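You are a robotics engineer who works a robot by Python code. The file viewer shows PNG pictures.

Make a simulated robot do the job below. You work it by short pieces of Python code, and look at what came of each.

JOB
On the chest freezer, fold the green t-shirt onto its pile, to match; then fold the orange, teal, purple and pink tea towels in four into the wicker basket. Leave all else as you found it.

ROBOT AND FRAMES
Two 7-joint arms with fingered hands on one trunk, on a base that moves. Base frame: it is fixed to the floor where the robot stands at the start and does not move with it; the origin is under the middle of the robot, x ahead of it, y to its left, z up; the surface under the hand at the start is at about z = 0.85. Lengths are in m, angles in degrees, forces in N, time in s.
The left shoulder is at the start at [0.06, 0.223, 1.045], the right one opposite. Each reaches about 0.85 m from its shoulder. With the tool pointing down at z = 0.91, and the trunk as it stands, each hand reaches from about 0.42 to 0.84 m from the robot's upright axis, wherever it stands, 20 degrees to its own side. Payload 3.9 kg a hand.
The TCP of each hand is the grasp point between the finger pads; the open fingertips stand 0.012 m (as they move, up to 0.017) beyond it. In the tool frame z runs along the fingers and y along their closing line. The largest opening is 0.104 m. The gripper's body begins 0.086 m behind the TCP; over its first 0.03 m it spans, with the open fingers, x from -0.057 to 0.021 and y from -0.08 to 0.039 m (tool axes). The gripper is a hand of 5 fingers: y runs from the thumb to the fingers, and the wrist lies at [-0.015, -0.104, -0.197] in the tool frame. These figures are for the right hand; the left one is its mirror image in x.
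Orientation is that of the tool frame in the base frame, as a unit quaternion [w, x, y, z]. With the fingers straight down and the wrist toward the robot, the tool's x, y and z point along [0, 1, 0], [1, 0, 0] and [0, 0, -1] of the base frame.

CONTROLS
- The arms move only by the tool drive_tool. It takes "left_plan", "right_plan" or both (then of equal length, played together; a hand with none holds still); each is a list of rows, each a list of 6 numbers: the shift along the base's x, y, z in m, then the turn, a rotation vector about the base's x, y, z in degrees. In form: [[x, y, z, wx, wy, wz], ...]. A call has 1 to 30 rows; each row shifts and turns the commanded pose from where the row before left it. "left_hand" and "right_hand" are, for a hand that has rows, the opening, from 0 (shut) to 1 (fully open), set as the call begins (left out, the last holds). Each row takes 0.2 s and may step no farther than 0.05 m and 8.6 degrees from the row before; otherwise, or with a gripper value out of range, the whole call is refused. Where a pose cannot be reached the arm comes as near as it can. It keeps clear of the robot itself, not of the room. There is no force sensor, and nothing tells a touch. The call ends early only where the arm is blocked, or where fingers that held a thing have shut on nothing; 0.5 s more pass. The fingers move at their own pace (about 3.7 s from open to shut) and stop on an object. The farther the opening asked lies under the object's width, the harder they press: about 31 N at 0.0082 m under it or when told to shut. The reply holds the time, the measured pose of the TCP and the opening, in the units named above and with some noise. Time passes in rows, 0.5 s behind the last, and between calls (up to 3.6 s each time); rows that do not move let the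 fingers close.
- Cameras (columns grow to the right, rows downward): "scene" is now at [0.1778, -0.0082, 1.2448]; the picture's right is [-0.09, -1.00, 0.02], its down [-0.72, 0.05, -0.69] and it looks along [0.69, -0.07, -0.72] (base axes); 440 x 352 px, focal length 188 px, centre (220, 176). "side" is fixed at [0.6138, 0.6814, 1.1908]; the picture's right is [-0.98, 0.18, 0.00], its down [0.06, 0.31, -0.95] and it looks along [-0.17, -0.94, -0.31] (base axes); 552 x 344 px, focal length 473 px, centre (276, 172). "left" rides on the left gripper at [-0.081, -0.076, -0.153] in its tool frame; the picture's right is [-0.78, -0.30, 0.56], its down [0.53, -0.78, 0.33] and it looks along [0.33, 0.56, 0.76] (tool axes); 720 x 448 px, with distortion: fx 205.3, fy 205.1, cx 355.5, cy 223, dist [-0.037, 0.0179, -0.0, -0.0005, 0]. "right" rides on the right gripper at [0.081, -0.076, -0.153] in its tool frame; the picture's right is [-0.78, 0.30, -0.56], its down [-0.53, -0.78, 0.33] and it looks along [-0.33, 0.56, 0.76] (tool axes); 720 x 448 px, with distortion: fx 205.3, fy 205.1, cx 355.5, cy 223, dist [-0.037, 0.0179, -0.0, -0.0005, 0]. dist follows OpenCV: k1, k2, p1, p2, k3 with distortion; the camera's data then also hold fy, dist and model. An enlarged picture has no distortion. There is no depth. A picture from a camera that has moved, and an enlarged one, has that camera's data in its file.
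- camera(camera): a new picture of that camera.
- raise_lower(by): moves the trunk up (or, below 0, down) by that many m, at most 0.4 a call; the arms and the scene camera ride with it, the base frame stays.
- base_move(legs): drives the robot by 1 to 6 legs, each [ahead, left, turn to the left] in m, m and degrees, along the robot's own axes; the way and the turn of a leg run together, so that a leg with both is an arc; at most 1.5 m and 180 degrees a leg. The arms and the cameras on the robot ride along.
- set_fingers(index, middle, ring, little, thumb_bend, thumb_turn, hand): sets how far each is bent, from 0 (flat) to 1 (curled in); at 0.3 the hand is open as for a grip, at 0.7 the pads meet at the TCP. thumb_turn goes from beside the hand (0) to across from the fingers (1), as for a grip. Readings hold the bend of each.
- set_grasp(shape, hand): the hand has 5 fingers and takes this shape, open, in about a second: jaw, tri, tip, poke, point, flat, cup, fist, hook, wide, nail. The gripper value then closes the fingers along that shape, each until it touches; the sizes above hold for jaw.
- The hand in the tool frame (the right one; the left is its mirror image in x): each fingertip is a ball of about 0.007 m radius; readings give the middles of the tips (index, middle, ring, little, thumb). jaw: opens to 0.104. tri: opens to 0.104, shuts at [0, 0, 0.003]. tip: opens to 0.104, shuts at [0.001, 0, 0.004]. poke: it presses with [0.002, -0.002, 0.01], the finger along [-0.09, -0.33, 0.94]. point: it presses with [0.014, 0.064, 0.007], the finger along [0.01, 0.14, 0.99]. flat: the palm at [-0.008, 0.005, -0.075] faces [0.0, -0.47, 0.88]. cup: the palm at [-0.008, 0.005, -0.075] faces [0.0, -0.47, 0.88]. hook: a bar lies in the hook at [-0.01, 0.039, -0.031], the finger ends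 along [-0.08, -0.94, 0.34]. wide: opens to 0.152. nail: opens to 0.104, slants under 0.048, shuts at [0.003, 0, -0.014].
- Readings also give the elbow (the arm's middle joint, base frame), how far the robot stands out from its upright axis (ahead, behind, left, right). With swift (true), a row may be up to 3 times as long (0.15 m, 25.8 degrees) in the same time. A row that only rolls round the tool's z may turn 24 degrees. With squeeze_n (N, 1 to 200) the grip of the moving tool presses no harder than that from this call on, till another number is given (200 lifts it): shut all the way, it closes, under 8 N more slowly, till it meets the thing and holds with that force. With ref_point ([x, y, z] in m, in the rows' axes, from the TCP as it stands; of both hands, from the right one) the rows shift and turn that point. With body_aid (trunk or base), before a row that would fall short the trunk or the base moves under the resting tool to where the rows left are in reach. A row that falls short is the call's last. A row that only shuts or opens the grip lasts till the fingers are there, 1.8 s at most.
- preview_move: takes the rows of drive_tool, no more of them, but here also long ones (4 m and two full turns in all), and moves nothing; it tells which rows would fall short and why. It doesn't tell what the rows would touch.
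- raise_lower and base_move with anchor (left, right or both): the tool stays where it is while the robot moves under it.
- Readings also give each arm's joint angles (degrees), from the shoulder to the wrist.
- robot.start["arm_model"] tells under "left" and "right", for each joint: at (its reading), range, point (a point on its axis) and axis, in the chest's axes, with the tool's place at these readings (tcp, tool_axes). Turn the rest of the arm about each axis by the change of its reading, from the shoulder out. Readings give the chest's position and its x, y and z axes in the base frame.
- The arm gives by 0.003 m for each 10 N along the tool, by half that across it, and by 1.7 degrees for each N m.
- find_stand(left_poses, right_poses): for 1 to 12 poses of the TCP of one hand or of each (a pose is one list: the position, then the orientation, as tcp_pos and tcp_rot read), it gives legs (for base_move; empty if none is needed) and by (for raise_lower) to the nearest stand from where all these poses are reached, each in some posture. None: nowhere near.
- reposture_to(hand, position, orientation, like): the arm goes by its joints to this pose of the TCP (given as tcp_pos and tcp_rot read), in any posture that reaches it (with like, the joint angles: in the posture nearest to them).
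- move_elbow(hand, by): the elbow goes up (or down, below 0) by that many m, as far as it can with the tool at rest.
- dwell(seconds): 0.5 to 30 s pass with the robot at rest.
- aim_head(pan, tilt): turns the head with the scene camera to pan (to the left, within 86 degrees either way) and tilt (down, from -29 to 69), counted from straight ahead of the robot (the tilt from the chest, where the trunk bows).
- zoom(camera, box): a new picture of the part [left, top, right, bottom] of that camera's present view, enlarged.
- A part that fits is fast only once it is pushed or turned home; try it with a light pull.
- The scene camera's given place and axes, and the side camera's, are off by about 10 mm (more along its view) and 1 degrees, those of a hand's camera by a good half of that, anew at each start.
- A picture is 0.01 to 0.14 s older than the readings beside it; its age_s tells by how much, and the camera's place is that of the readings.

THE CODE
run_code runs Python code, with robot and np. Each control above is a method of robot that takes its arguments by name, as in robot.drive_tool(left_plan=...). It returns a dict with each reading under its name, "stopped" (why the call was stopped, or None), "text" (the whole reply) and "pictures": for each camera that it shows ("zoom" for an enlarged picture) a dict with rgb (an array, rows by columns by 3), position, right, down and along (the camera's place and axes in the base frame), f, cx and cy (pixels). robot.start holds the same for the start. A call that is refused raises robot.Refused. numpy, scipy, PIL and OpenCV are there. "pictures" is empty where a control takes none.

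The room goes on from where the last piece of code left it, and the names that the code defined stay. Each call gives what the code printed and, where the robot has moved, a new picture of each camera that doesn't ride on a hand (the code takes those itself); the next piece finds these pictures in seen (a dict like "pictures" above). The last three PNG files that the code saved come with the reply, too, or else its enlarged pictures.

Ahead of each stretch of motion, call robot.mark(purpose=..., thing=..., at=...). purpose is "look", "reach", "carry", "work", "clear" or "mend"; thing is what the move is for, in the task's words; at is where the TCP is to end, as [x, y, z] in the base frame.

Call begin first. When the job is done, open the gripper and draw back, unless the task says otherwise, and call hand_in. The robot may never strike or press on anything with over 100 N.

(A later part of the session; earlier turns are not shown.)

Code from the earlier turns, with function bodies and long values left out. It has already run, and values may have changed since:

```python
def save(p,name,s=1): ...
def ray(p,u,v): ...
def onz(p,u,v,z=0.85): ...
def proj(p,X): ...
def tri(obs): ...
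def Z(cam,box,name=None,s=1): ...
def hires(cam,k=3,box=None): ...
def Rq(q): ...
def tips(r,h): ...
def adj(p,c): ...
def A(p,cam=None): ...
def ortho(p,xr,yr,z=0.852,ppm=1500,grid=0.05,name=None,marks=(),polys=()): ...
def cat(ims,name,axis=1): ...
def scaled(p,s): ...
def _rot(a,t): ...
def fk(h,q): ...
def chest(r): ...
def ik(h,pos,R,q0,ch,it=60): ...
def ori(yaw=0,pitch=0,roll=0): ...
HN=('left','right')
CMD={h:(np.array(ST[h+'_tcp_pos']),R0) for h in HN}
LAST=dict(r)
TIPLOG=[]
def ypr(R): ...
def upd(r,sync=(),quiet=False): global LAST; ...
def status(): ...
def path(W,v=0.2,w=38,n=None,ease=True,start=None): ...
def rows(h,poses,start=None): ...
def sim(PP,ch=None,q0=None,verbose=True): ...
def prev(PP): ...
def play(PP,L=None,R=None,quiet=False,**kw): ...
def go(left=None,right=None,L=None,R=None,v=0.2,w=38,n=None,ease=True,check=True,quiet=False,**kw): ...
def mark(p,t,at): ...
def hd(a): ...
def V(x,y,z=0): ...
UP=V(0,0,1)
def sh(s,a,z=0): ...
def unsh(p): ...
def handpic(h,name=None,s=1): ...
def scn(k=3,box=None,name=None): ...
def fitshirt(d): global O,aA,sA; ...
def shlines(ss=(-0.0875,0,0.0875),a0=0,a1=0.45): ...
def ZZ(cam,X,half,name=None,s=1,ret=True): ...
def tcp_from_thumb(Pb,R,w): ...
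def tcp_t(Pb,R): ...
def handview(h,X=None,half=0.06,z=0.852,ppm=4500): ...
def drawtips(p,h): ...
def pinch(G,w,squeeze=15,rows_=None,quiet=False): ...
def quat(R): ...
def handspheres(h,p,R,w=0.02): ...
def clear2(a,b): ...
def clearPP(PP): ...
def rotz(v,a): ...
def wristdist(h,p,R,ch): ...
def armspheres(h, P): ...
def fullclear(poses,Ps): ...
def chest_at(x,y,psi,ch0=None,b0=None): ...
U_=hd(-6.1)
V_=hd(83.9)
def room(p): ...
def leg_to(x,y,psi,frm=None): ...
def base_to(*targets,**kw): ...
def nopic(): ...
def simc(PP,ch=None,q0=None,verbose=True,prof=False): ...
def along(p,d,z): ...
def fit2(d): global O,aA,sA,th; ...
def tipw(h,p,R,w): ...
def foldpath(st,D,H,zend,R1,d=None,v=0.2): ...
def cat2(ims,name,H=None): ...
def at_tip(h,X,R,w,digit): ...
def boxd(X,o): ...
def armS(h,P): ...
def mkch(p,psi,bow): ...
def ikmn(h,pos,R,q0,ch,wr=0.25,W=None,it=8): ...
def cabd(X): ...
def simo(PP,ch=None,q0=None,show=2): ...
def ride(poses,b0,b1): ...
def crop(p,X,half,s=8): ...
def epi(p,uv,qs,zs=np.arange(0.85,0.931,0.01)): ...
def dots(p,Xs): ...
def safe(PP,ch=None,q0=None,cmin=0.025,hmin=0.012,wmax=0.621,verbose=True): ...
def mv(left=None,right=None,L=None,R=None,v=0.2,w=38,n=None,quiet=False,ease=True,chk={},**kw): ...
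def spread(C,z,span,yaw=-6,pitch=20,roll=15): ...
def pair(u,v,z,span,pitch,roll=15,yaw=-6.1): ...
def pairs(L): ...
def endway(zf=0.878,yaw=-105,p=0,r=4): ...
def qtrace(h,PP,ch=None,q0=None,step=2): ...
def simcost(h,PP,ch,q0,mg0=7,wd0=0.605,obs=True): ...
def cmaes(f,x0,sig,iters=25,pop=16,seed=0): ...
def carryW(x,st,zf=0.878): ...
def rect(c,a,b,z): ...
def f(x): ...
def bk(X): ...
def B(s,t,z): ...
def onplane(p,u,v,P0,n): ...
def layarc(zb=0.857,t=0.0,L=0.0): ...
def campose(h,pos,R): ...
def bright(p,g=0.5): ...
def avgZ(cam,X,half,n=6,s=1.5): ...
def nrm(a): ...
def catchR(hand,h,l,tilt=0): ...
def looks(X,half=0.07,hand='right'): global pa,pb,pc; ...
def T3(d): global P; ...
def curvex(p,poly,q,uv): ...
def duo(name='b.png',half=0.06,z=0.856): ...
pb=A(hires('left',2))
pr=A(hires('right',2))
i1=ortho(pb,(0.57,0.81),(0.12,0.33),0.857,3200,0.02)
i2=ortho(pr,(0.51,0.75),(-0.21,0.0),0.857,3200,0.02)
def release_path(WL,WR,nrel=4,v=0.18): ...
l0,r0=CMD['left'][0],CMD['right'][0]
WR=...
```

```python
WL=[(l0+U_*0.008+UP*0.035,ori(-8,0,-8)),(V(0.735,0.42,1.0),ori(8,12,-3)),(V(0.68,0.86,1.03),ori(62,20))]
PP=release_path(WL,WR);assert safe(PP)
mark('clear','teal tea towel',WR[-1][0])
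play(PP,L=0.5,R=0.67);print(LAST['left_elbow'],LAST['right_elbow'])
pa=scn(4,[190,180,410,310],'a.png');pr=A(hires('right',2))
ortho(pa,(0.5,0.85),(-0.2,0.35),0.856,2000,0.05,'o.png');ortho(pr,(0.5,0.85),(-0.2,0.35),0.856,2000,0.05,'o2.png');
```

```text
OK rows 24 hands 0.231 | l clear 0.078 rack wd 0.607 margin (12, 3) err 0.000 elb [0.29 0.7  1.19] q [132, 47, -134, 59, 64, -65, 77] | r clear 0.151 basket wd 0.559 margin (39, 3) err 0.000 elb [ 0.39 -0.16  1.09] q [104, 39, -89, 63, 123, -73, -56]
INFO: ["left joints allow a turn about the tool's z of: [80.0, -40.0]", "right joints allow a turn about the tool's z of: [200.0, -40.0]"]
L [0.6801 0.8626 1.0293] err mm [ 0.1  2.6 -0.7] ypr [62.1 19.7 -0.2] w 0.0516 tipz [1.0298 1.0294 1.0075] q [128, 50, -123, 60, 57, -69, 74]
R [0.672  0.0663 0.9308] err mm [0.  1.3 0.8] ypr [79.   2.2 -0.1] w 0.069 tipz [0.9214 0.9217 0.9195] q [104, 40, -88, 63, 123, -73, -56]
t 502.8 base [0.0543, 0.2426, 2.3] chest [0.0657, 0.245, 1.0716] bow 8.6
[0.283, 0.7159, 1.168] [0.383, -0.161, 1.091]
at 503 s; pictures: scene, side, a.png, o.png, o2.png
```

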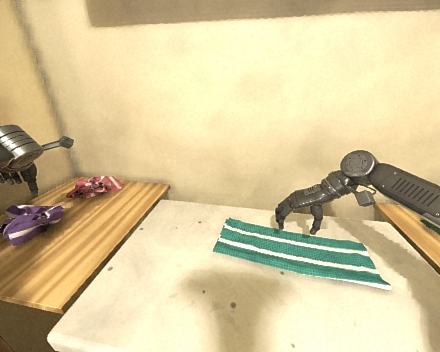

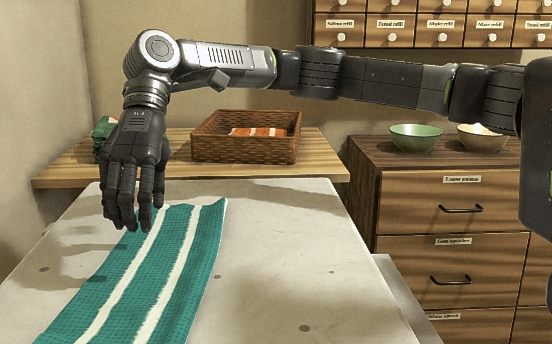

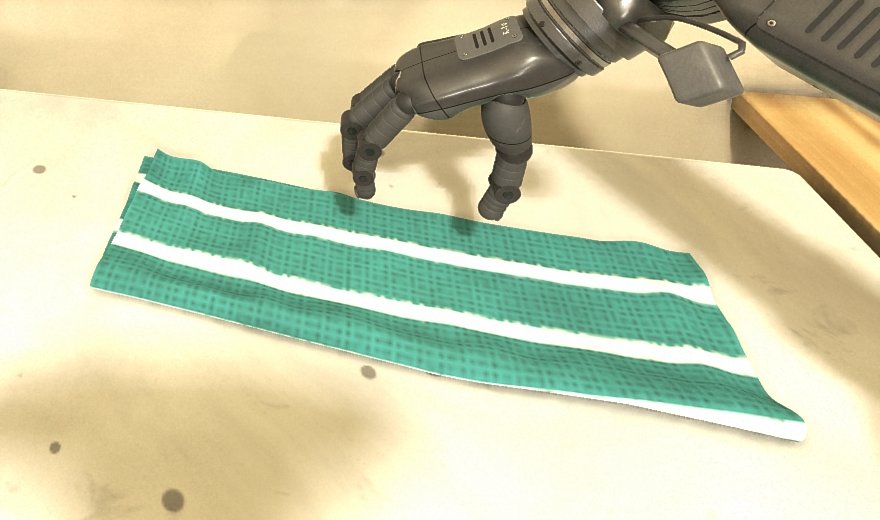

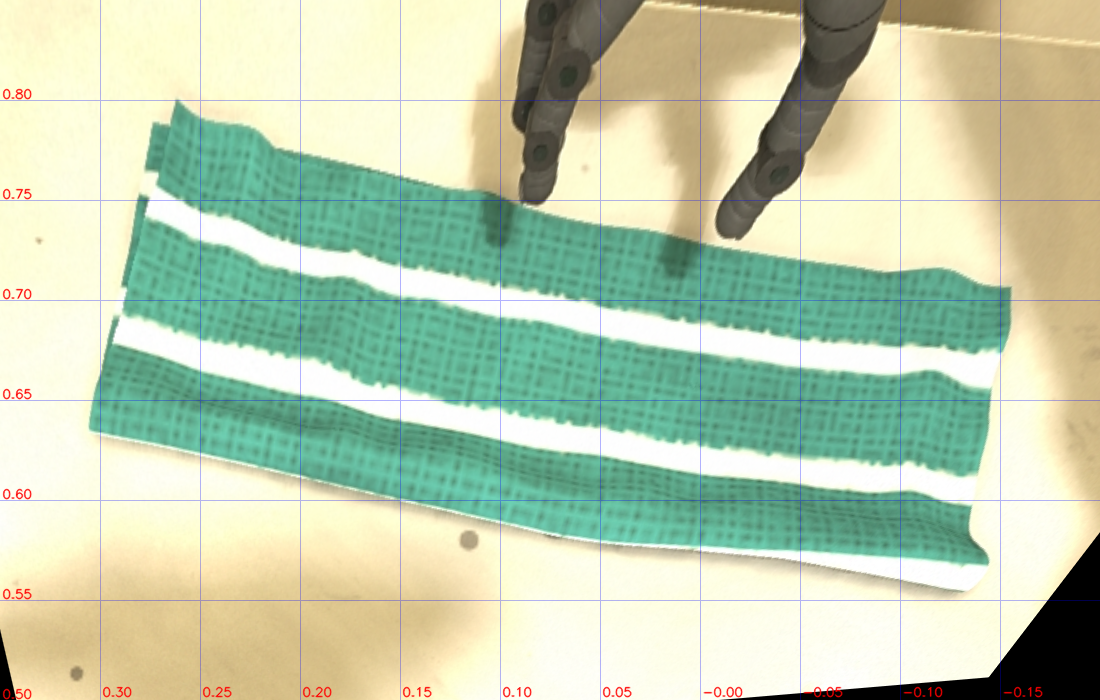

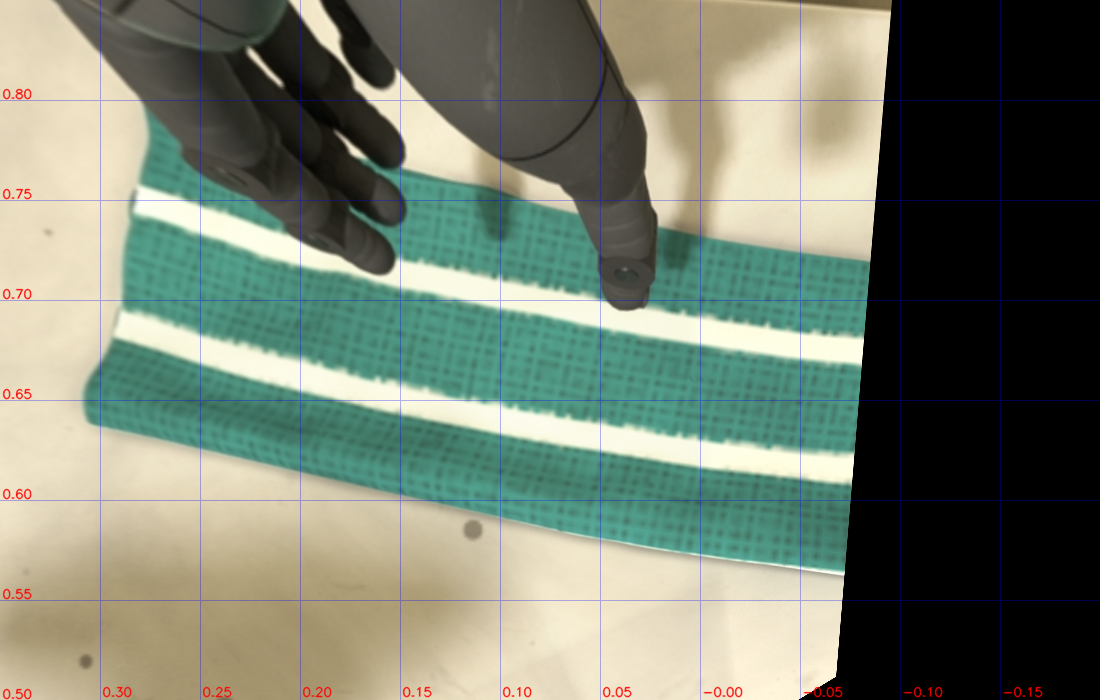

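```python
G=V(0.662,0.069,0.8615)
mark('reach','teal tea towel',G)
mv(right=[(G+UP*0.02,ori(79,2)),(G,ori(79,2))],v=0.08,quiet=True)
print(tips(LAST,'right')[:,2]-0.007)
mark('work','teal tea towel',G+UP*0.06)
pinch({'right':V(0,0,0.0)},0.07,squeeze=25)
mv(right=[(G+UP*0.05,None)],v=0.07)
pa=ZZ('scene',G+UP*0.03,0.1,'a.png',s=2);pb=handpic('right');save(pb,'b.png');pc=ZZ('side',G+UP*0.03,0.1,'c.png',s=1.5)
```

```text
OK rows 6 hands 0.467 | r clear 0.139 top wd 0.557 margin (41, 5) err 0.000 elb [ 0.38 -0.17  1.06] q [97, 42, -89, 67, 121, -66, -58]
INFO: ["right joints allow a turn about the tool's z of: [210.0, -50.0]"]
[0.8544 0.8547 0.8594 0.8711 0.8529]
INFO: ["right joints allow a turn about the tool's z of: [210.0, -50.0]"]
L [0.6802 0.8626 1.0288] err mm [ 0.2  2.6 -1.2] ypr [62.1 19.7 -0.2] w 0.0516 tipz [1.0293 1.0289 1.007 ] q [127, 49, -123, 59, 57, -69, 74]
R [0.6617 0.0702 0.8636] err mm [-0.3  1.2  2.1] ypr [79.   2.2 -0.2] w 0.0 tipz [0.8521 0.8535 0.8571] q [96, 42, -89, 68, 121, -66, -58]
t 510.7 base [0.0543, 0.2426, 2.3] chest [0.0646, 0.2451, 1.0734] bow 8.4
OK rows 5 hands 0.468 | r clear 0.142 top wd 0.549 margin (42, 5) err 0.000 elb [ 0.38 -0.17  1.08] q [101, 41, -88, 67, 122, -70, -55]
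INFO: ["right joints allow a turn about the tool's z of: [210.0, -50.0]"]
L [0.6803 0.8625 1.0288] err mm [ 0.3  2.5 -1.2] ypr [62.1 19.7 -0.2] w 0.0516 tipz [1.0293 1.0289 1.007 ] q [128, 50, -123, 59, 57, -69, 74]
R [0.6619 0.0699 0.9128] err mm [-0.1  0.9  1.3] ypr [78.9  2.2 -0.1] w 0.0 tipz [0.9013 0.9025 0.9063] q [102, 42, -89, 68, 122, -70, -55]
t 512.1 base [0.0543, 0.2426, 2.3] chest [0.0653, 0.245, 1.0722] bow 8.5
elbows [0.283, 0.716, 1.168] [0.377, -0.17, 1.084] bend [0.5, 0.5, 0.5, 0.5, 0.5] [0.67, 0.72, 0.72, 0.72, 0.75]
at 512 s; pictures: scene, side, a.png, b.png, c.png
```

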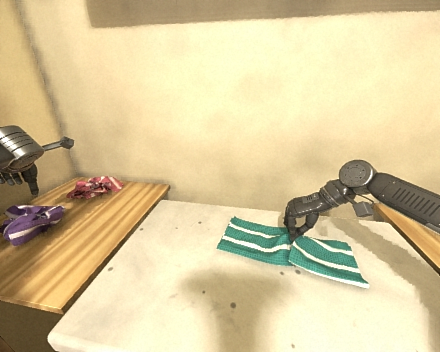

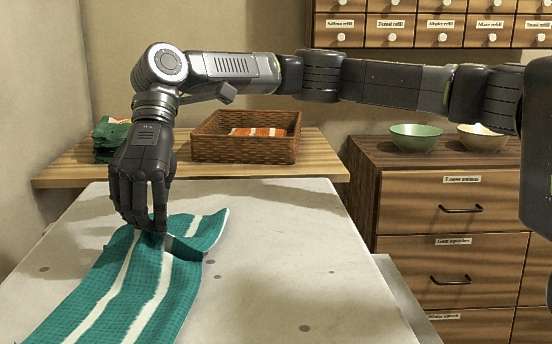

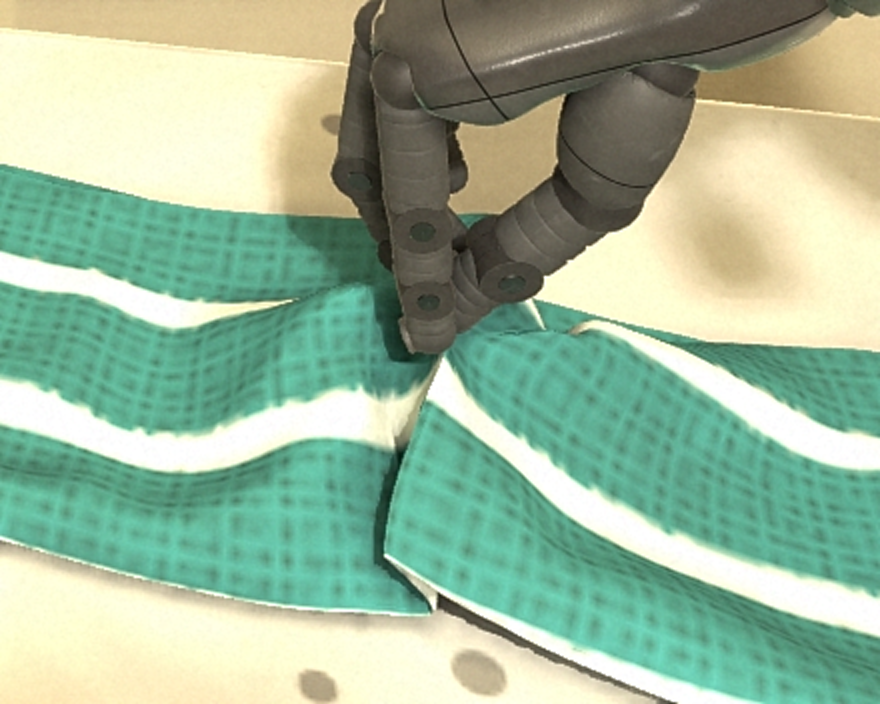

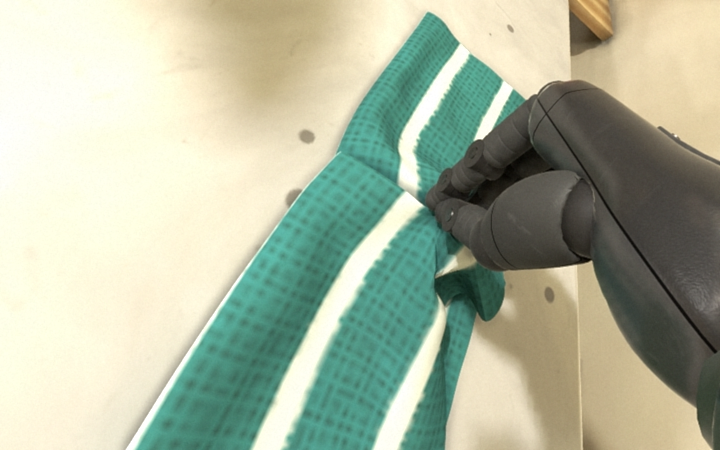

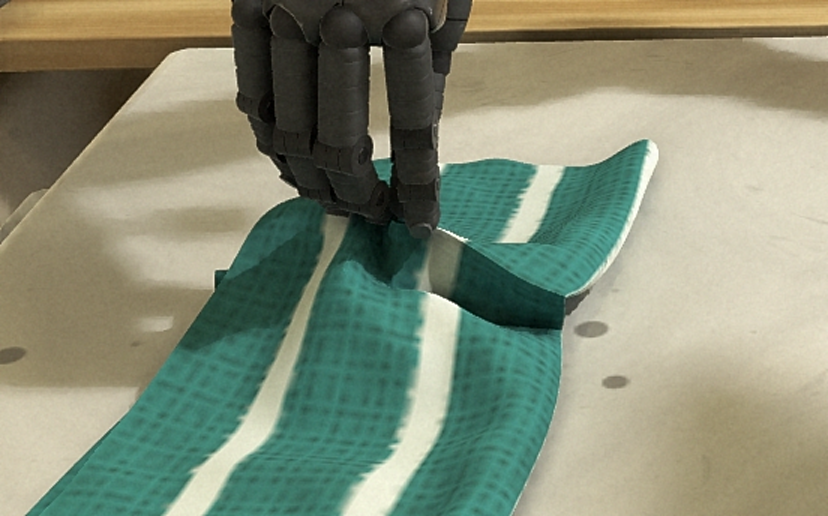

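```python
print(LAST['right_fingertips'])
X=CMD['right'][0]
save(bright(avgZ('right',X+V(0.02,0,-0.02),0.06,s=1.6),0.7),'b.png');save(bright(avgZ('side',X+V(0.03,0,-0.02),0.04,s=2),0.7),'c.png');save(bright(avgZ('scene',X,0.03,s=2.2),0.8),'a.png')
```

```text
[[0.0059, 0.0053, 0.0047], [-0.0111, -0.002, 0.0033], [-0.0265, 0.0002, 0.0005], [-0.0417, 0.0009, -0.0117], [0.0002, 0.001, -0.0005]]
at 512 s; pictures: b.png, c.png, a.png
```

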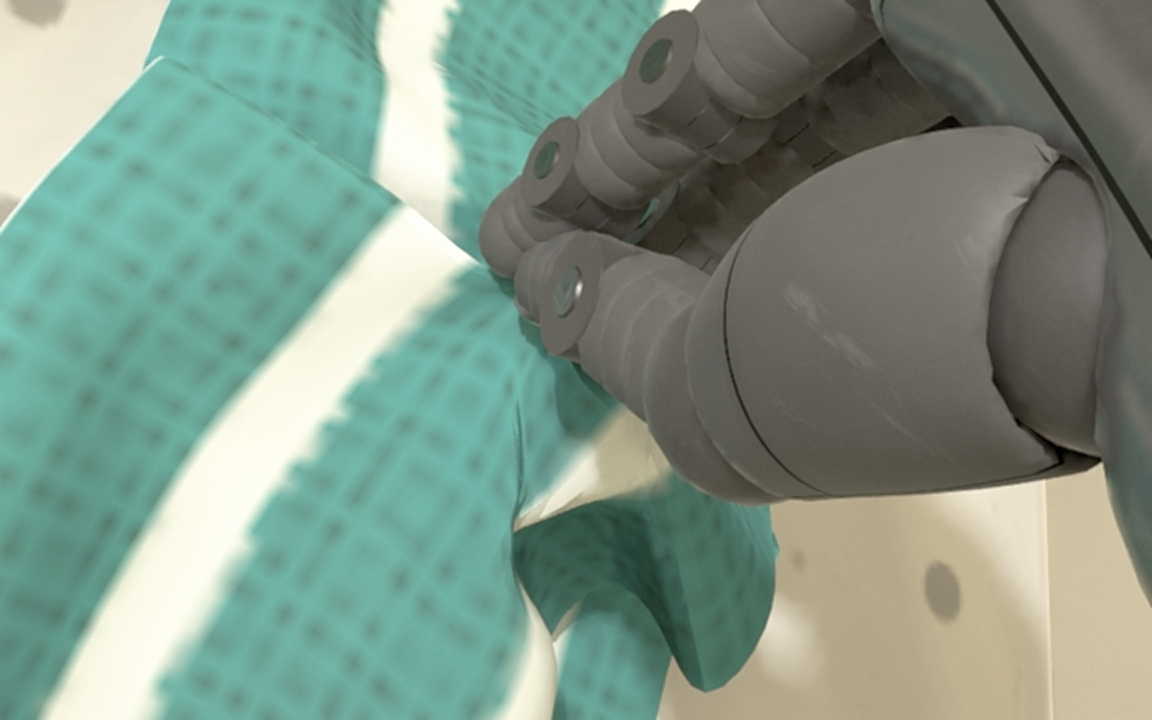

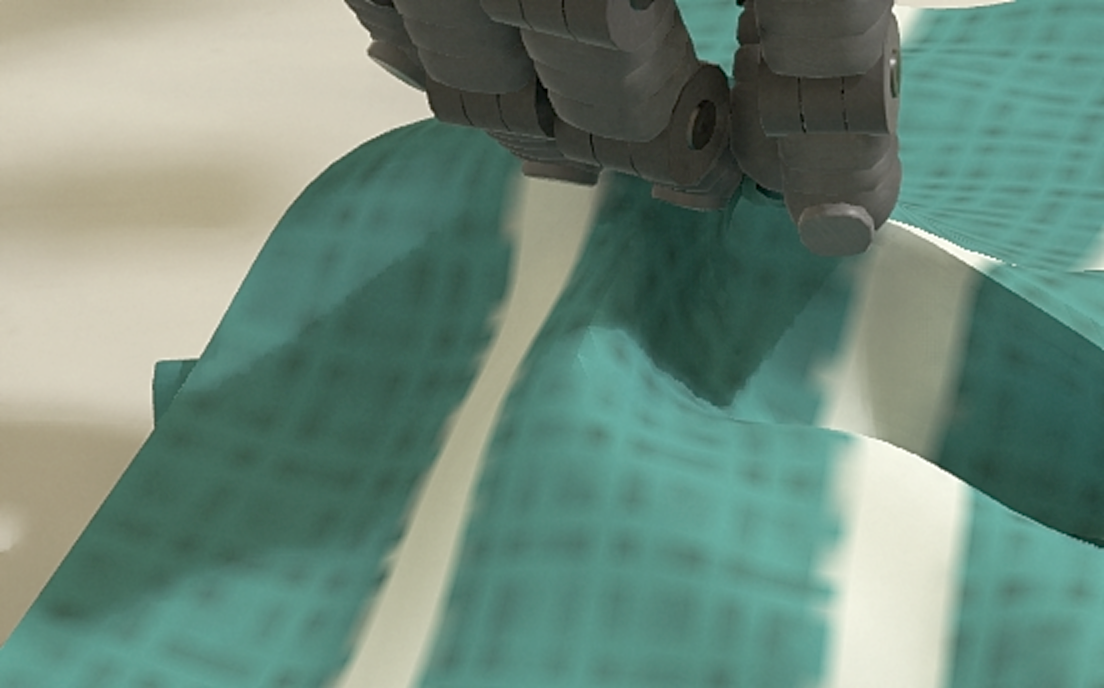

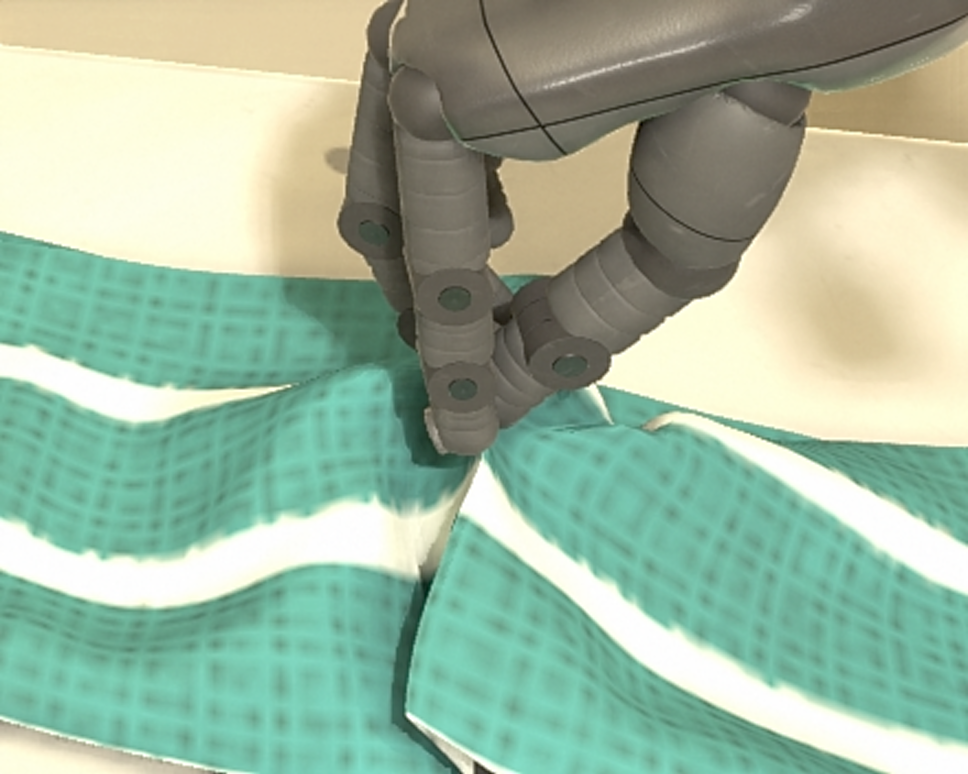

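```python
seen_=set()
for h,sh,w,t,b in sorted([x for x in TIPLOG if x[0]=='right' and x[1]=='jaw'],key=lambda x:x[2]):
    k=(round(w,3),round(b[4],2))
    if k in seen_: continue
    seen_.add(k);print(k,'y',np.round(t[[0,1,4],1],4),'z',np.round(t[[0,1,2,4],2],4),b[:5])
for h,sh,w,t,b in sorted([x for x in TIPLOG if x[0]=='left' and x[1]=='jaw' and x[2]>0.002],key=lambda x:x[2]):
    k=('l',round(w,2))
    if k in seen_: continue
    seen_.add(k);print(k,w,'y',np.round(t[[0,1,4],1],4),'z',np.round(t[[0,1,2,4],2],4),b[:5])
```

```text
(0.0, 0.7) y [ 0.0016  0.0033 -0.0109] z [0.0045 0.0052 0.0017 0.0032] [0.7, 0.71, 0.72, 0.72, 0.7]
(0.0, 0.65) y [ 0.0011  0.0032 -0.015 ] z [0.0032 0.0047 0.0015 0.0024] [0.7, 0.71, 0.71, 0.72, 0.65]
(0.0, 0.69) y [ 0.003  0.004 -0.01 ] z [ 0.0037  0.0051 -0.0006  0.0029] [0.69, 0.7, 0.72, 0.72, 0.69]
(0.0, 0.67) y [ 0.0018  0.003  -0.0122] z [ 0.0043  0.0053 -0.0006  0.0033] [0.7, 0.71, 0.72, 0.72, 0.67]
(0.0, 0.75) y [ 0.0053 -0.0011  0.001 ] z [ 0.0047  0.0031  0.0005 -0.0005] [0.67, 0.72, 0.72, 0.72, 0.75]
(0.007, 0.7) y [ 0.0197  0.0176 -0.0042] z [ 0.0039  0.0041 -0.0003  0.0038] [0.61, 0.62, 0.71, 0.71, 0.7]
(0.008, 0.7) y [0.0172 0.0169 0.0009] z [0.0041 0.0042 0.0019 0.0012] [0.62, 0.63, 0.66, 0.66, 0.7]
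(0.014, 0.74) y [ 0.0161  0.0168 -0.0018] z [0.004  0.0028 0.0006 0.0009] [0.64, 0.63, 0.63, 0.63, 0.74]
(0.014, 0.65) y [ 0.0129  0.0127 -0.0113] z [0.0033 0.004  0.0011 0.002 ] [0.66, 0.66, 0.69, 0.7, 0.65]
(0.02, 0.63) y [ 0.0189  0.0165 -0.0181] z [ 0.0045  0.0041 -0.0002  0.003 ] [0.62, 0.62, 0.62, 0.62, 0.63]
(0.021, 0.63) y [ 0.0189  0.0165 -0.0181] z [ 0.0045  0.0041 -0.0002  0.003 ] [0.62, 0.62, 0.62, 0.62, 0.63]
(0.024, 0.61) y [ 0.0187  0.0188 -0.0186] z [0.004  0.0049 0.     0.003 ] [0.61, 0.61, 0.61, 0.61, 0.61]
(0.025, 0.61) y [ 0.02    0.0196 -0.0213] z [ 0.0039  0.0045 -0.0002  0.0027] [0.6, 0.6, 0.61, 0.59, 0.61]
(0.026, 0.6) y [ 0.0201  0.0197 -0.0213] z [ 0.0037  0.0041 -0.0002  0.0031] [0.6, 0.6, 0.6, 0.6, 0.6]
(0.027, 0.59) y [ 0.0202  0.0201 -0.0214] z [0.0037 0.0037 0.0002 0.0031] [0.6, 0.6, 0.6, 0.6, 0.59]
(0.028, 0.59) y [ 0.0198  0.02   -0.0197] z [0.0038 0.003  0.0005 0.0015] [0.6, 0.6, 0.61, 0.61, 0.59]
(0.031, 0.59) y [ 0.0229  0.0232 -0.0244] z [0.0034 0.0034 0.     0.003 ] [0.58, 0.57, 0.58, 0.57, 0.59]
(0.031, 0.58) y [ 0.0215  0.0214 -0.0227] z [ 0.0038  0.0041 -0.0004  0.0032] [0.59, 0.59, 0.59, 0.59, 0.58]
(0.031, 0.57) y [ 0.0229  0.0227 -0.0234] z [0.004  0.0033 0.0003 0.0038] [0.58, 0.58, 0.58, 0.58, 0.57]
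(0.032, 0.57) y [ 0.0235  0.0229 -0.0245] z [ 0.0034  0.0047 -0.0001  0.0029] [0.58, 0.58, 0.58, 0.58, 0.57]
(0.032, 0.58) y [ 0.0226  0.0226 -0.0236] z [0.0034 0.0041 0.0001 0.0022] [0.58, 0.58, 0.58, 0.58, 0.58]
(0.033, 0.57) y [ 0.0226  0.0226 -0.0236] z [0.0034 0.0041 0.0001 0.0022] [0.58, 0.58, 0.58, 0.58, 0.57]
(0.036, 0.57) y [ 0.0245  0.0264 -0.0268] z [0.0038 0.0041 0.     0.0038] [0.56, 0.56, 0.56, 0.55, 0.57]
(0.036, 0.56) y [ 0.0256  0.0256 -0.027 ] z [0.0036 0.0039 0.0001 0.0039] [0.55, 0.56, 0.55, 0.56, 0.56]
(0.037, 0.55) y [ 0.0259  0.0252 -0.0259] z [ 0.0036  0.005  -0.0003  0.0034] [0.57, 0.57, 0.57, 0.57, 0.55]
(0.037, 0.56) y [ 0.0265  0.026  -0.0276] z [ 0.0044  0.0049 -0.0002  0.0031] [0.55, 0.55, 0.56, 0.56, 0.56]
(0.038, 0.55) y [ 0.0261  0.0264 -0.0259] z [0.004  0.0041 0.     0.0028] [0.56, 0.56, 0.56, 0.55, 0.55]
(0.038, 0.56) y [ 0.0265  0.026  -0.0276] z [ 0.0044  0.0049 -0.0002  0.0031] [0.56, 0.56, 0.56, 0.56, 0.56]
(0.039, 0.55) y [ 0.0268  0.0271 -0.0285] z [0.0041 0.0044 0.0004 0.0037] [0.55, 0.55, 0.54, 0.55, 0.55]
(0.04, 0.53) y [ 0.0264  0.0277 -0.0279] z [0.0048 0.003  0.0003 0.0027] [0.55, 0.55, 0.55, 0.55, 0.53]
(0.041, 0.54) y [ 0.0276  0.0274 -0.0281] z [ 0.0045  0.0033 -0.0001  0.0021] [0.55, 0.55, 0.54, 0.55, 0.54]
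(0.041, 0.55) y [ 0.0281  0.0285 -0.029 ] z [ 0.0038  0.0036 -0.0001  0.003 ] [0.54, 0.54, 0.54, 0.54, 0.55]
(0.042, 0.55) y [ 0.0281  0.0285 -0.0291] z [ 0.0038  0.0036 -0.0001  0.0032] [0.54, 0.54, 0.54, 0.54, 0.55]
(0.042, 0.54) y [ 0.0287  0.0278 -0.028 ] z [ 0.0045  0.0038 -0.0004  0.003 ] [0.54, 0.54, 0.54, 0.54, 0.54]
(0.043, 0.53) y [ 0.0287  0.0276 -0.0287] z [ 0.0043  0.0046 -0.0005  0.0035] [0.54, 0.54, 0.54, 0.54, 0.53]
(0.056, 0.5) y [ 0.0346  0.0356 -0.037 ] z [0.0038 0.0036 0.0003 0.0037] [0.48, 0.48, 0.48, 0.48, 0.5]
(0.069, 0.43) y [ 0.0418  0.0431 -0.0426] z [ 0.004   0.0038 -0.0009  0.0027] [0.43, 0.43, 0.43, 0.45, 0.43]
(0.07, 0.43) y [ 0.0427  0.0427 -0.0431] z [0.0043 0.0041 0.0004 0.0031] [0.43, 0.43, 0.43, 0.44, 0.43]
(0.104, 0.3) y [ 0.0582  0.0592 -0.0591] z [0.0028 0.0041 0.0001 0.0018] [0.3, 0.3, 0.3, 0.3, 0.3]
('l', 0.0) 0.0046 y [ 0.0086  0.0089 -0.0124] z [0.0056 0.0053 0.0012 0.0022] [0.68, 0.67, 0.67, 0.68, 0.64]
('l', 0.01) 0.0058 y [ 0.0124  0.0075 -0.0021] z [ 0.0043  0.0021  0.0001 -0.0003] [0.65, 0.7, 0.71, 0.71, 0.69]
('l', 0.02) 0.0183 y [ 0.0174  0.0194 -0.0122] z [0.0029 0.0045 0.     0.0026] [0.63, 0.61, 0.66, 0.66, 0.65]
('l', 0.03) 0.0252 y [ 0.0197  0.0187 -0.0198] z [0.0044 0.004  0.0008 0.0031] [0.61, 0.61, 0.61, 0.61, 0.6]
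('l', 0.04) 0.0357 y [ 0.0242  0.0239 -0.0251] z [0.0033 0.0036 0.0005 0.0025] [0.57, 0.57, 0.56, 0.56, 0.55]
('l', 0.05) 0.0464 y [ 0.0308  0.0301 -0.0324] z [ 0.0041  0.0042 -0.0006  0.0029] [0.52, 0.52, 0.52, 0.52, 0.53]
('l', 0.1) 0.0966 y [ 0.0581  0.059  -0.0596] z [ 0.0029  0.0043 -0.001   0.0014] [0.31, 0.3, 0.3, 0.3, 0.34]
at 512 s; pictures: none, as the robot has not moved
```

```python
mark('mend','teal tea towel',G)
mv(right=[(G+UP*0.0015,None)],v=0.05,quiet=True)
pa=ZZ('scene',G,0.1,'a0.png',s=1.6)
PP={'right':[CMD['right']]*17}
play(PP,R=0.96)
pa=scn(4,[190,180,410,310],'a.png');pb=handpic('right');save(pb,'b.png')
```

```text
OK rows 6 hands 0.469 | r clear 0.141 top wd 0.548 margin (41, 5) err 0.000 elb [ 0.38 -0.17  1.06] q [97, 42, -90, 67, 122, -66, -58]
INFO: ["right joints allow a turn about the tool's z of: [210.0, -50.0]"]
INFO: ["right joints allow a turn about the tool's z of: [210.0, -50.0]"]
L [0.6804 0.8624 1.0288] err mm [ 0.4  2.4 -1.2] ypr [62.  19.7 -0.2] w 0.0516 tipz [1.0293 1.0289 1.007 ] q [127, 49, -123, 59, 57, -69, 74]
R [0.6618 0.0701 0.8638] err mm [-0.2  1.1  0.8] ypr [79.   2.2 -0.1] w 0.0983 tipz [0.8546 0.8549 0.8552] q [97, 42, -90, 68, 122, -65, -58]
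t 518.5 base [0.0543, 0.2426, 2.3] chest [0.0648, 0.245, 1.0735] bow 8.4
at 518 s; pictures: scene, side, a0.png, a.png, b.png
```

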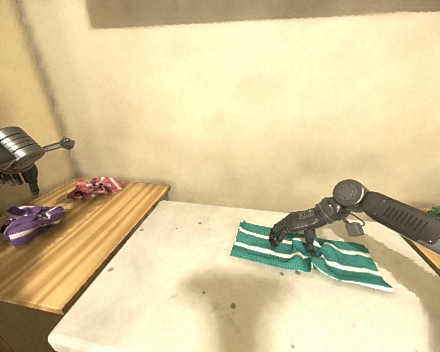

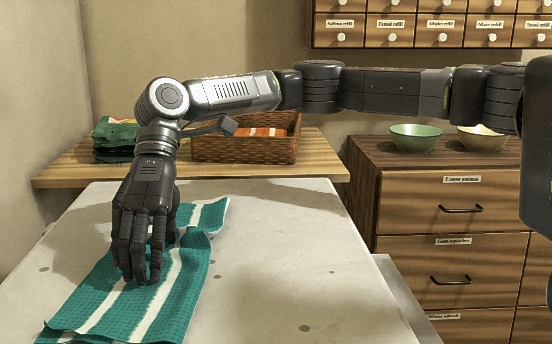

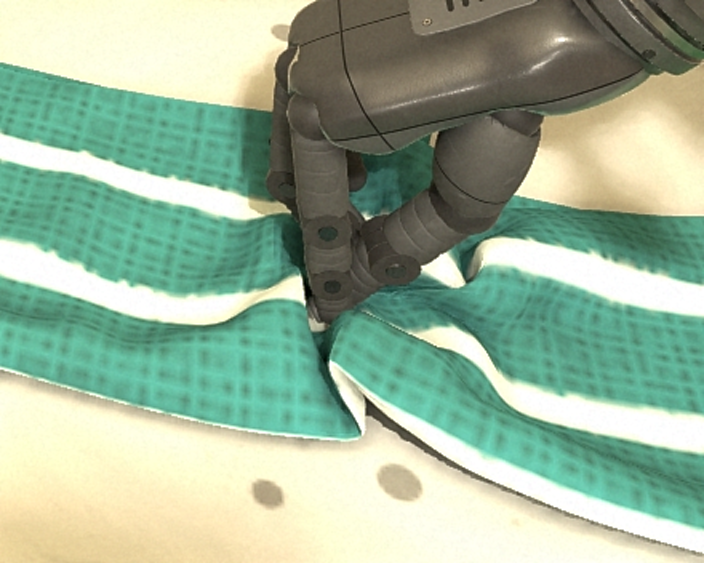

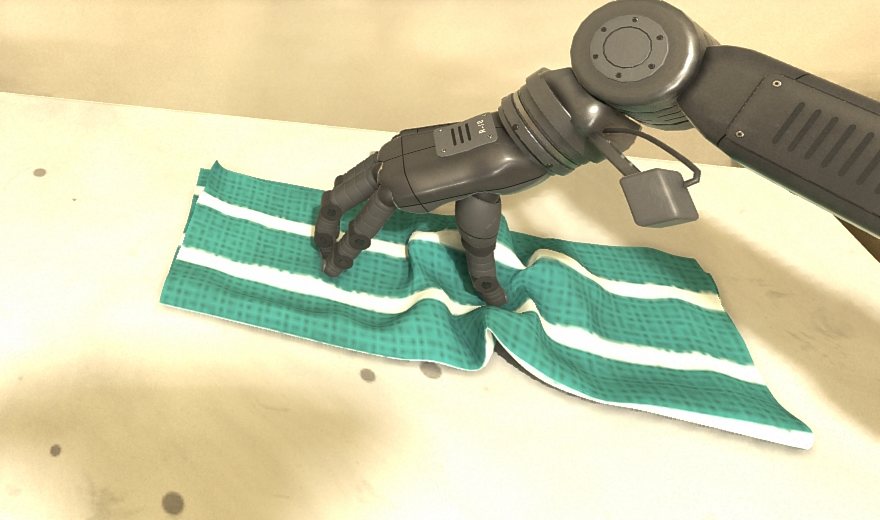

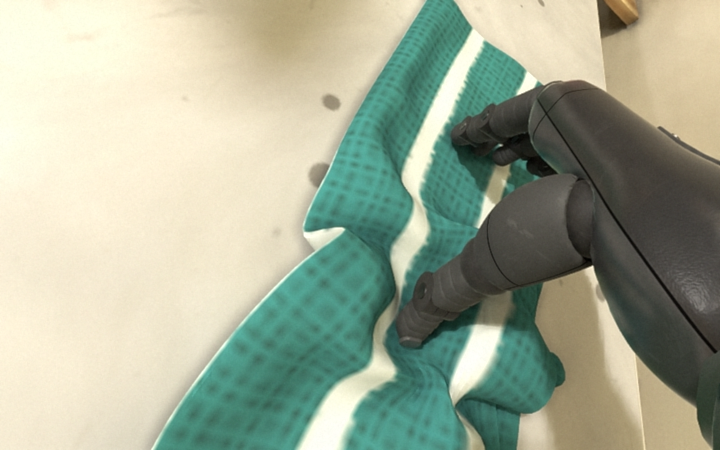

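```python
ft=np.array(LAST['right_fingertips']);fm=ft[:2].mean(0)
F0=tips(LAST,'right')[:2].mean(0);F0[1]-=0.001
Rn=ori(79,-14);ax=hd(79)
def on(F,R): return (F-R.apply(fm),R)
F1=V(F0[0],F0[1],0.8505+0.007)
W=[on(F1,ori(79,-7)),on(F1+ax*0.003,Rn),on(F1+ax*0.072,Rn)]
print(F0,W[-1][0])
mark('mend','teal tea towel',W[-1][0])
mv(right=W,v=0.05,w=20)
pa=scn(4,[190,180,410,310],'a.png');pb=handpic('right');save(pb,'b.png')
```

```text
[0.6746 0.1246 0.8617] [0.6761 0.1426 0.8754]
OK rows 12 hands 0.442 | r clear 0.147 top wd 0.572 margin (41, 6) err 0.000 elb [ 0.42 -0.07  1.1 ] q [104, 23, -97, 57, 113, -72, -46]
INFO: ["right joints allow a turn about the tool's z of: [170.0, -30.0]"]
L [0.6802 0.8628 1.0287] err mm [ 0.2  2.8 -1.3] ypr [62.1 19.7 -0.2] w 0.0516 tipz [1.0292 1.0288 1.0069] q [128, 50, -123, 60, 57, -69, 74]
R [0.6753 0.1439 0.8768] err mm [-0.8  1.3  1.4] ypr [ 78.9 -13.9   0. ] w 0.0971 tipz [0.8524 0.8525 0.8822] q [104, 24, -96, 59, 113, -72, -45]
t 521.4 base [0.0543, 0.2426, 2.3] chest [0.0652, 0.2457, 1.0726] bow 8.5
elbows [0.283, 0.716, 1.168] [0.422, -0.079, 1.097] bend [0.5, 0.5, 0.5, 0.5, 0.5] [0.32, 0.32, 0.32, 0.34, 0.33]
at 521 s; pictures: scene, side, a.png, b.png
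```

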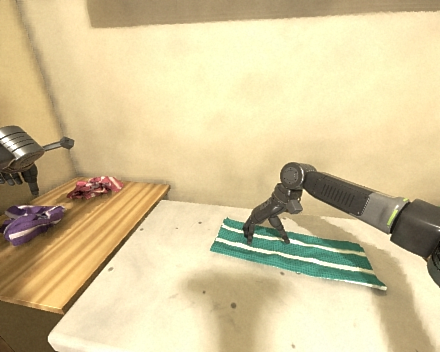

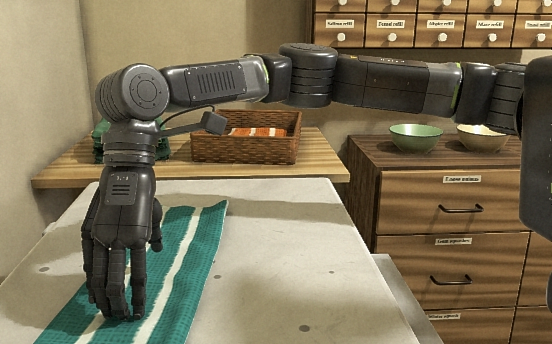

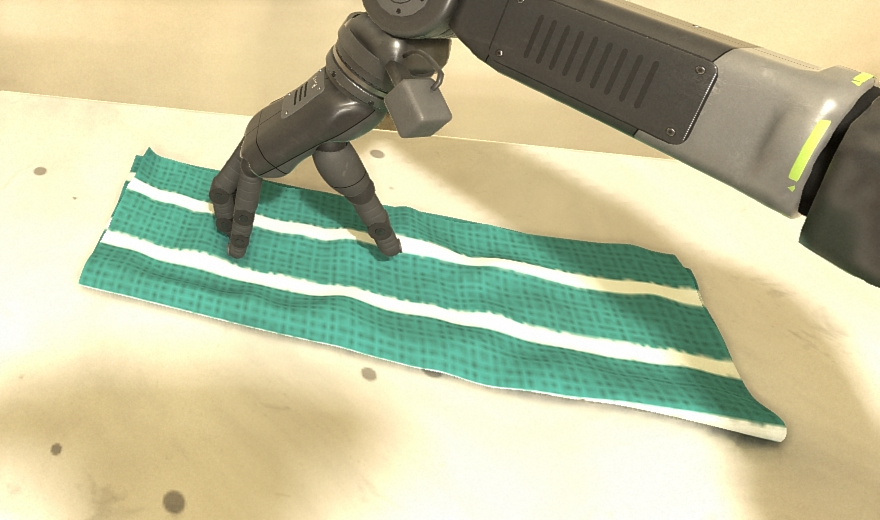

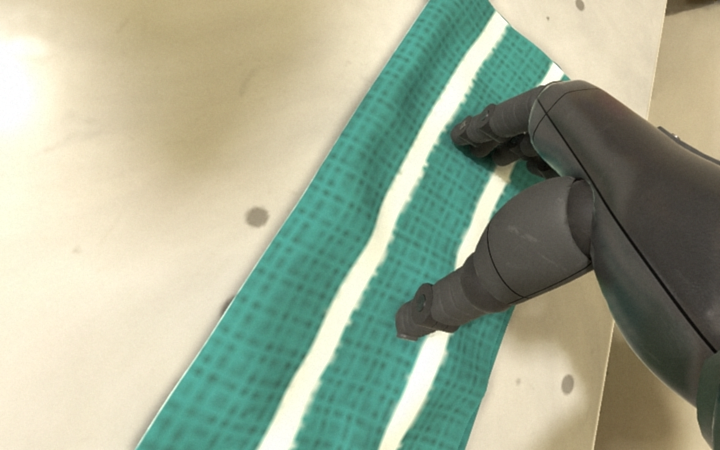

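```python
c=[onz(pa,*uv,0.856) for uv in [(135,156),(79,283),(786,436),(692,268)]];print(np.round(c,3))
ortho(pa,(0.5,0.85),(-0.2,0.35),0.856,2000,0.05,'o.png');_=robot.camera(camera='side');ortho(pa,(0.5,0.85),(-0.2,0.35),0.856,2000,0.05,'o.png');
```

```text
[[ 0.79   0.283  0.856]
 [ 0.639  0.314  0.856]
 [ 0.559 -0.128  0.856]
 [ 0.693 -0.15   0.856]]
at 521 s; pictures: o.png
```

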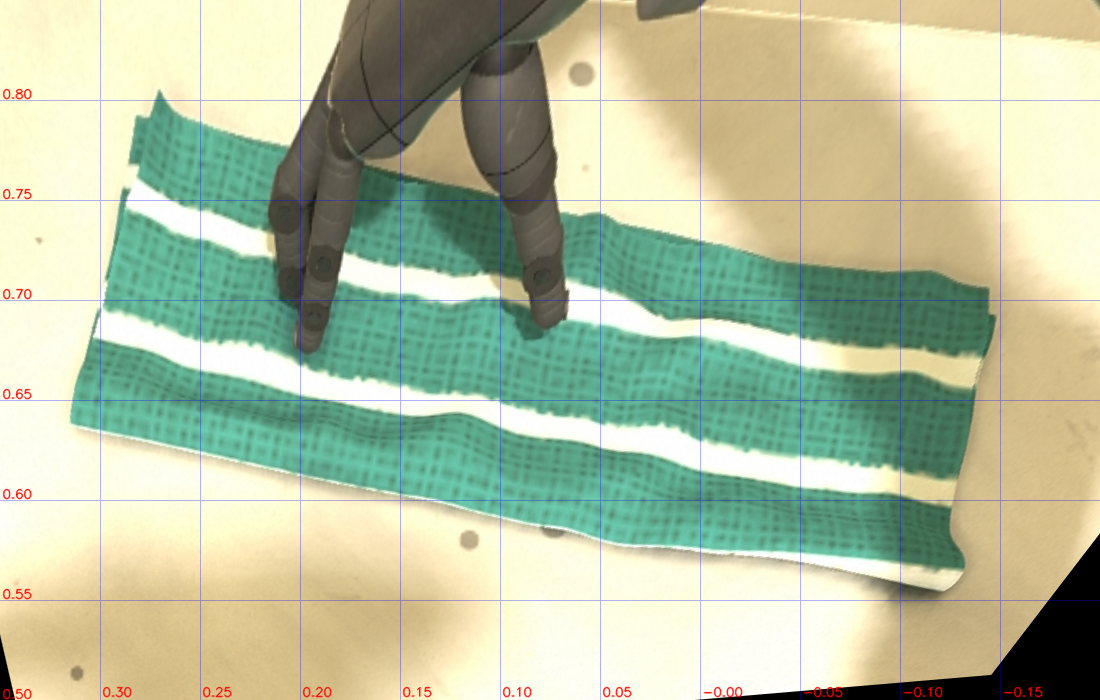

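```python
G=V(0.666,0.080,0.8595)
mark('reach','teal tea towel',G)
p0=CMD['right'][0]
mv(right=[(p0+V(-0.002,-0.012,0.016),ori(79,-10)),(G+UP*0.025,ori(79,0.2)),(G,ori(79,0.2))],R=0.82,v=0.08,quiet=True)
print(tips(LAST,'right')[:,2]-0.007,LAST['right_tcp_pos'],LAST['right_gripper_width'])
mark('work','teal tea towel',G)
play({'right':[CMD['right']]*11},R=0.17)
pa=ZZ('scene',G+UP*0.02,0.09,'a.png',s=2);pb=ZZ('right',G+UP*0.01,0.12,'b.png',s=1.5);pc=ZZ('side',G+UP*0.02,0.08,'c.png',s=1.5)
```

```text
OK rows 8 hands 0.444 | r clear 0.142 top wd 0.570 margin (42, 6) err 0.000 elb [ 0.39 -0.16  1.06] q [97, 39, -90, 66, 120, -66, -57]
INFO: ["right joints allow a turn about the tool's z of: [210.0, -50.0]"]
[0.851  0.8518 0.8554 0.8709 0.8521] [0.6658, 0.0811, 0.8622] 0.085
INFO: ["right joints allow a turn about the tool's z of: [210.0, -50.0]"]
L [0.6802 0.8627 1.0287] err mm [ 0.2  2.7 -1.3] ypr [62.  19.7 -0.2] w 0.0516 tipz [1.0292 1.0288 1.0069] q [128, 49, -123, 59, 57, -69, 74]
R [0.6658 0.0821 0.8628] err mm [-0.2  2.1  3.3] ypr [79.1  0.3 -0.2] w 0.009 tipz [0.8505 0.8516 0.8534] q [97, 40, -90, 67, 119, -66, -56]
t 527.2 base [0.0543, 0.2426, 2.3] chest [0.0645, 0.2454, 1.0731] bow 8.4
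at 527 s; pictures: scene, side, a.png, b.png, c.png
```

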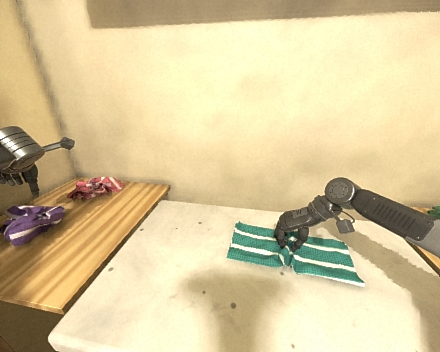

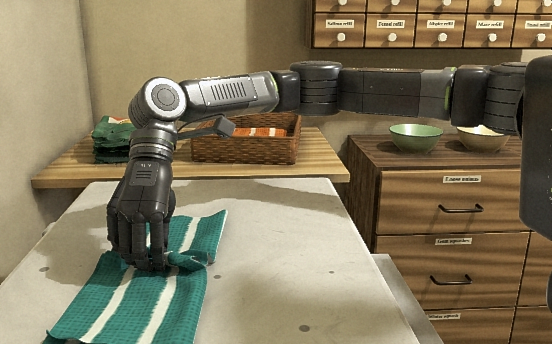

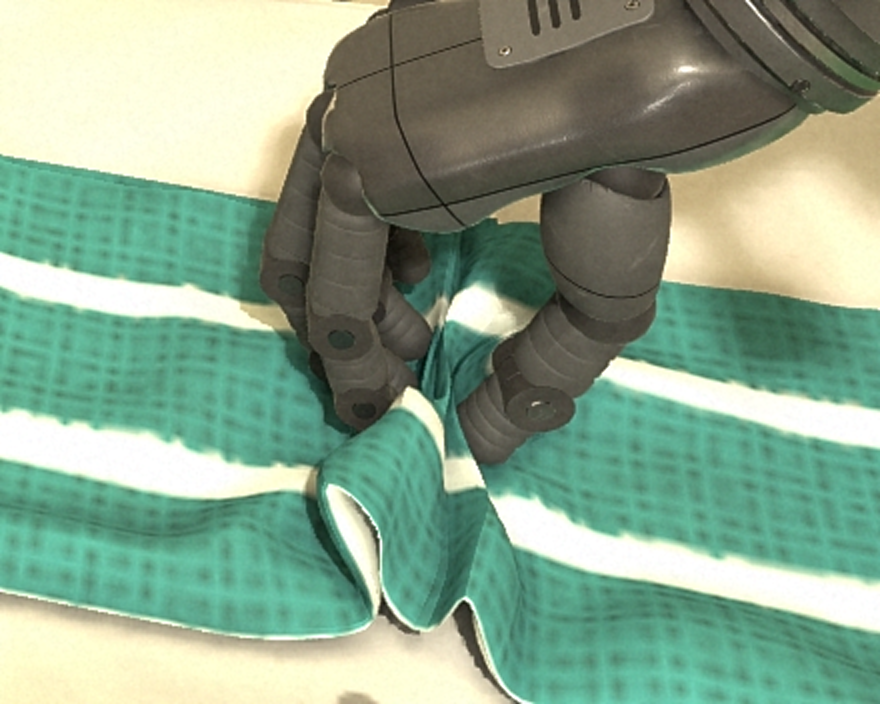

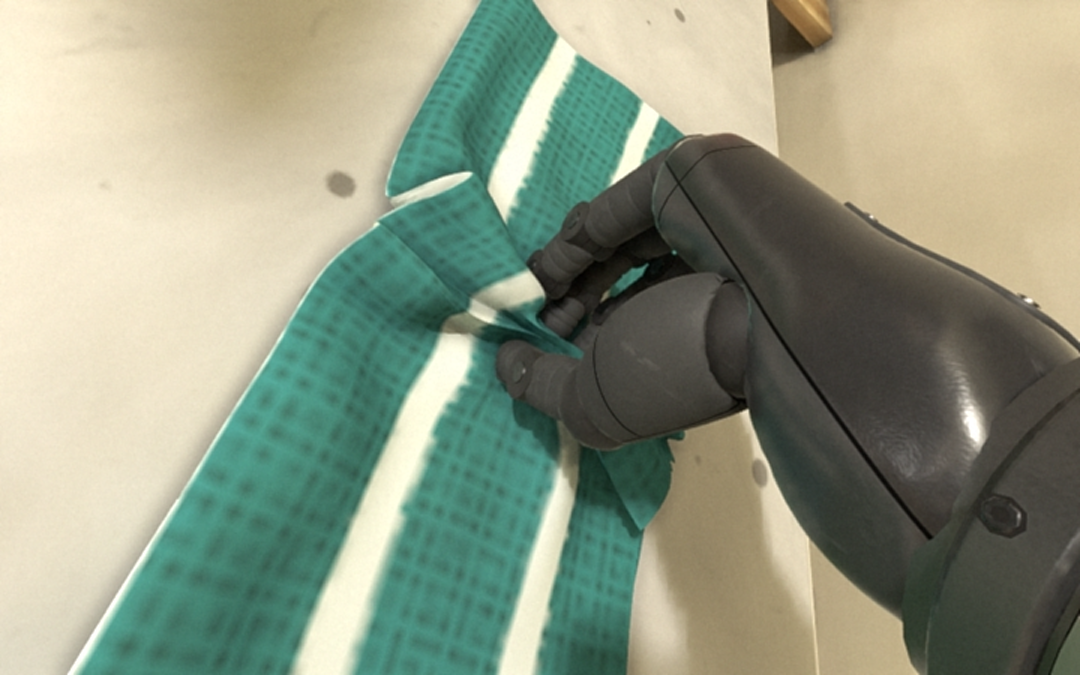

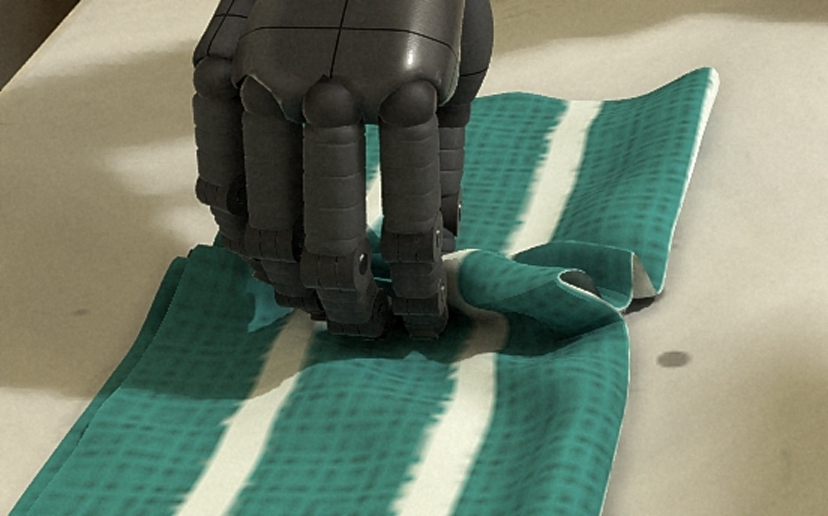

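```python
pinch({'right':V(0,0,0.002)},0.012,squeeze=18,rows_=2)
print(LAST['right_bend'])
mv(right=[(G+UP*0.075,ori(79,0,1))],v=0.08)
pa=ZZ('scene',G+UP*0.04,0.1,'a.png',s=2);pb=ZZ('right',G+UP*0.04,0.13,'b.png',s=1.5);pc=ZZ('side',G+UP*0.04,0.08,'c.png',s=1.5)
```

```text
INFO: ["right joints allow a turn about the tool's z of: [210.0, -50.0]"]
L [0.6802 0.8626 1.0289] err mm [ 0.2  2.6 -1.1] ypr [62.1 19.7 -0.2] w 0.0516 tipz [1.0294 1.029  1.0071] q [128, 50, -123, 59, 57, -69, 74]
R [0.6659 0.0812 0.8635] err mm [-0.1  1.2  2. ] ypr [79.1  0.2 -0.1] w 0.0032 tipz [0.8517 0.8521 0.8546] q [97, 40, -89, 67, 119, -66, -56]
t 528.5 base [0.0543, 0.2426, 2.3] chest [0.0648, 0.2452, 1.0731] bow 8.4
[0.7, 0.7, 0.71, 0.72, 0.66, 1.0]
OK rows 6 hands 0.463 | r clear 0.146 top wd 0.558 margin (40, 6) err 0.000 elb [ 0.39 -0.15  1.1 ] q [104, 38, -88, 63, 121, -74, -53]
INFO: ["right joints allow a turn about the tool's z of: [200.0, -40.0]"]
L [0.6803 0.8626 1.0288] err mm [ 0.3  2.6 -1.2] ypr [62.1 19.7 -0.2] w 0.0516 tipz [1.0293 1.0289 1.007 ] q [128, 50, -123, 59, 57, -69, 74]
R [0.6658 0.0817 0.9356] err mm [-0.2  1.7  1.1] ypr [79.2  0.1  0.6] w 0.0 tipz [0.9233 0.9249 0.9267] q [105, 38, -88, 65, 121, -74, -53]
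t 530.4 base [0.0543, 0.2426, 2.3] chest [0.0654, 0.2451, 1.0721] bow 8.5
elbows [0.283, 0.7159, 1.168] [0.387, -0.153, 1.097] bend [0.5, 0.5, 0.5, 0.5, 0.5] [0.67, 0.71, 0.72, 0.72, 0.67]
at 530 s; pictures: scene, side, a.png, b.png, c.png
```

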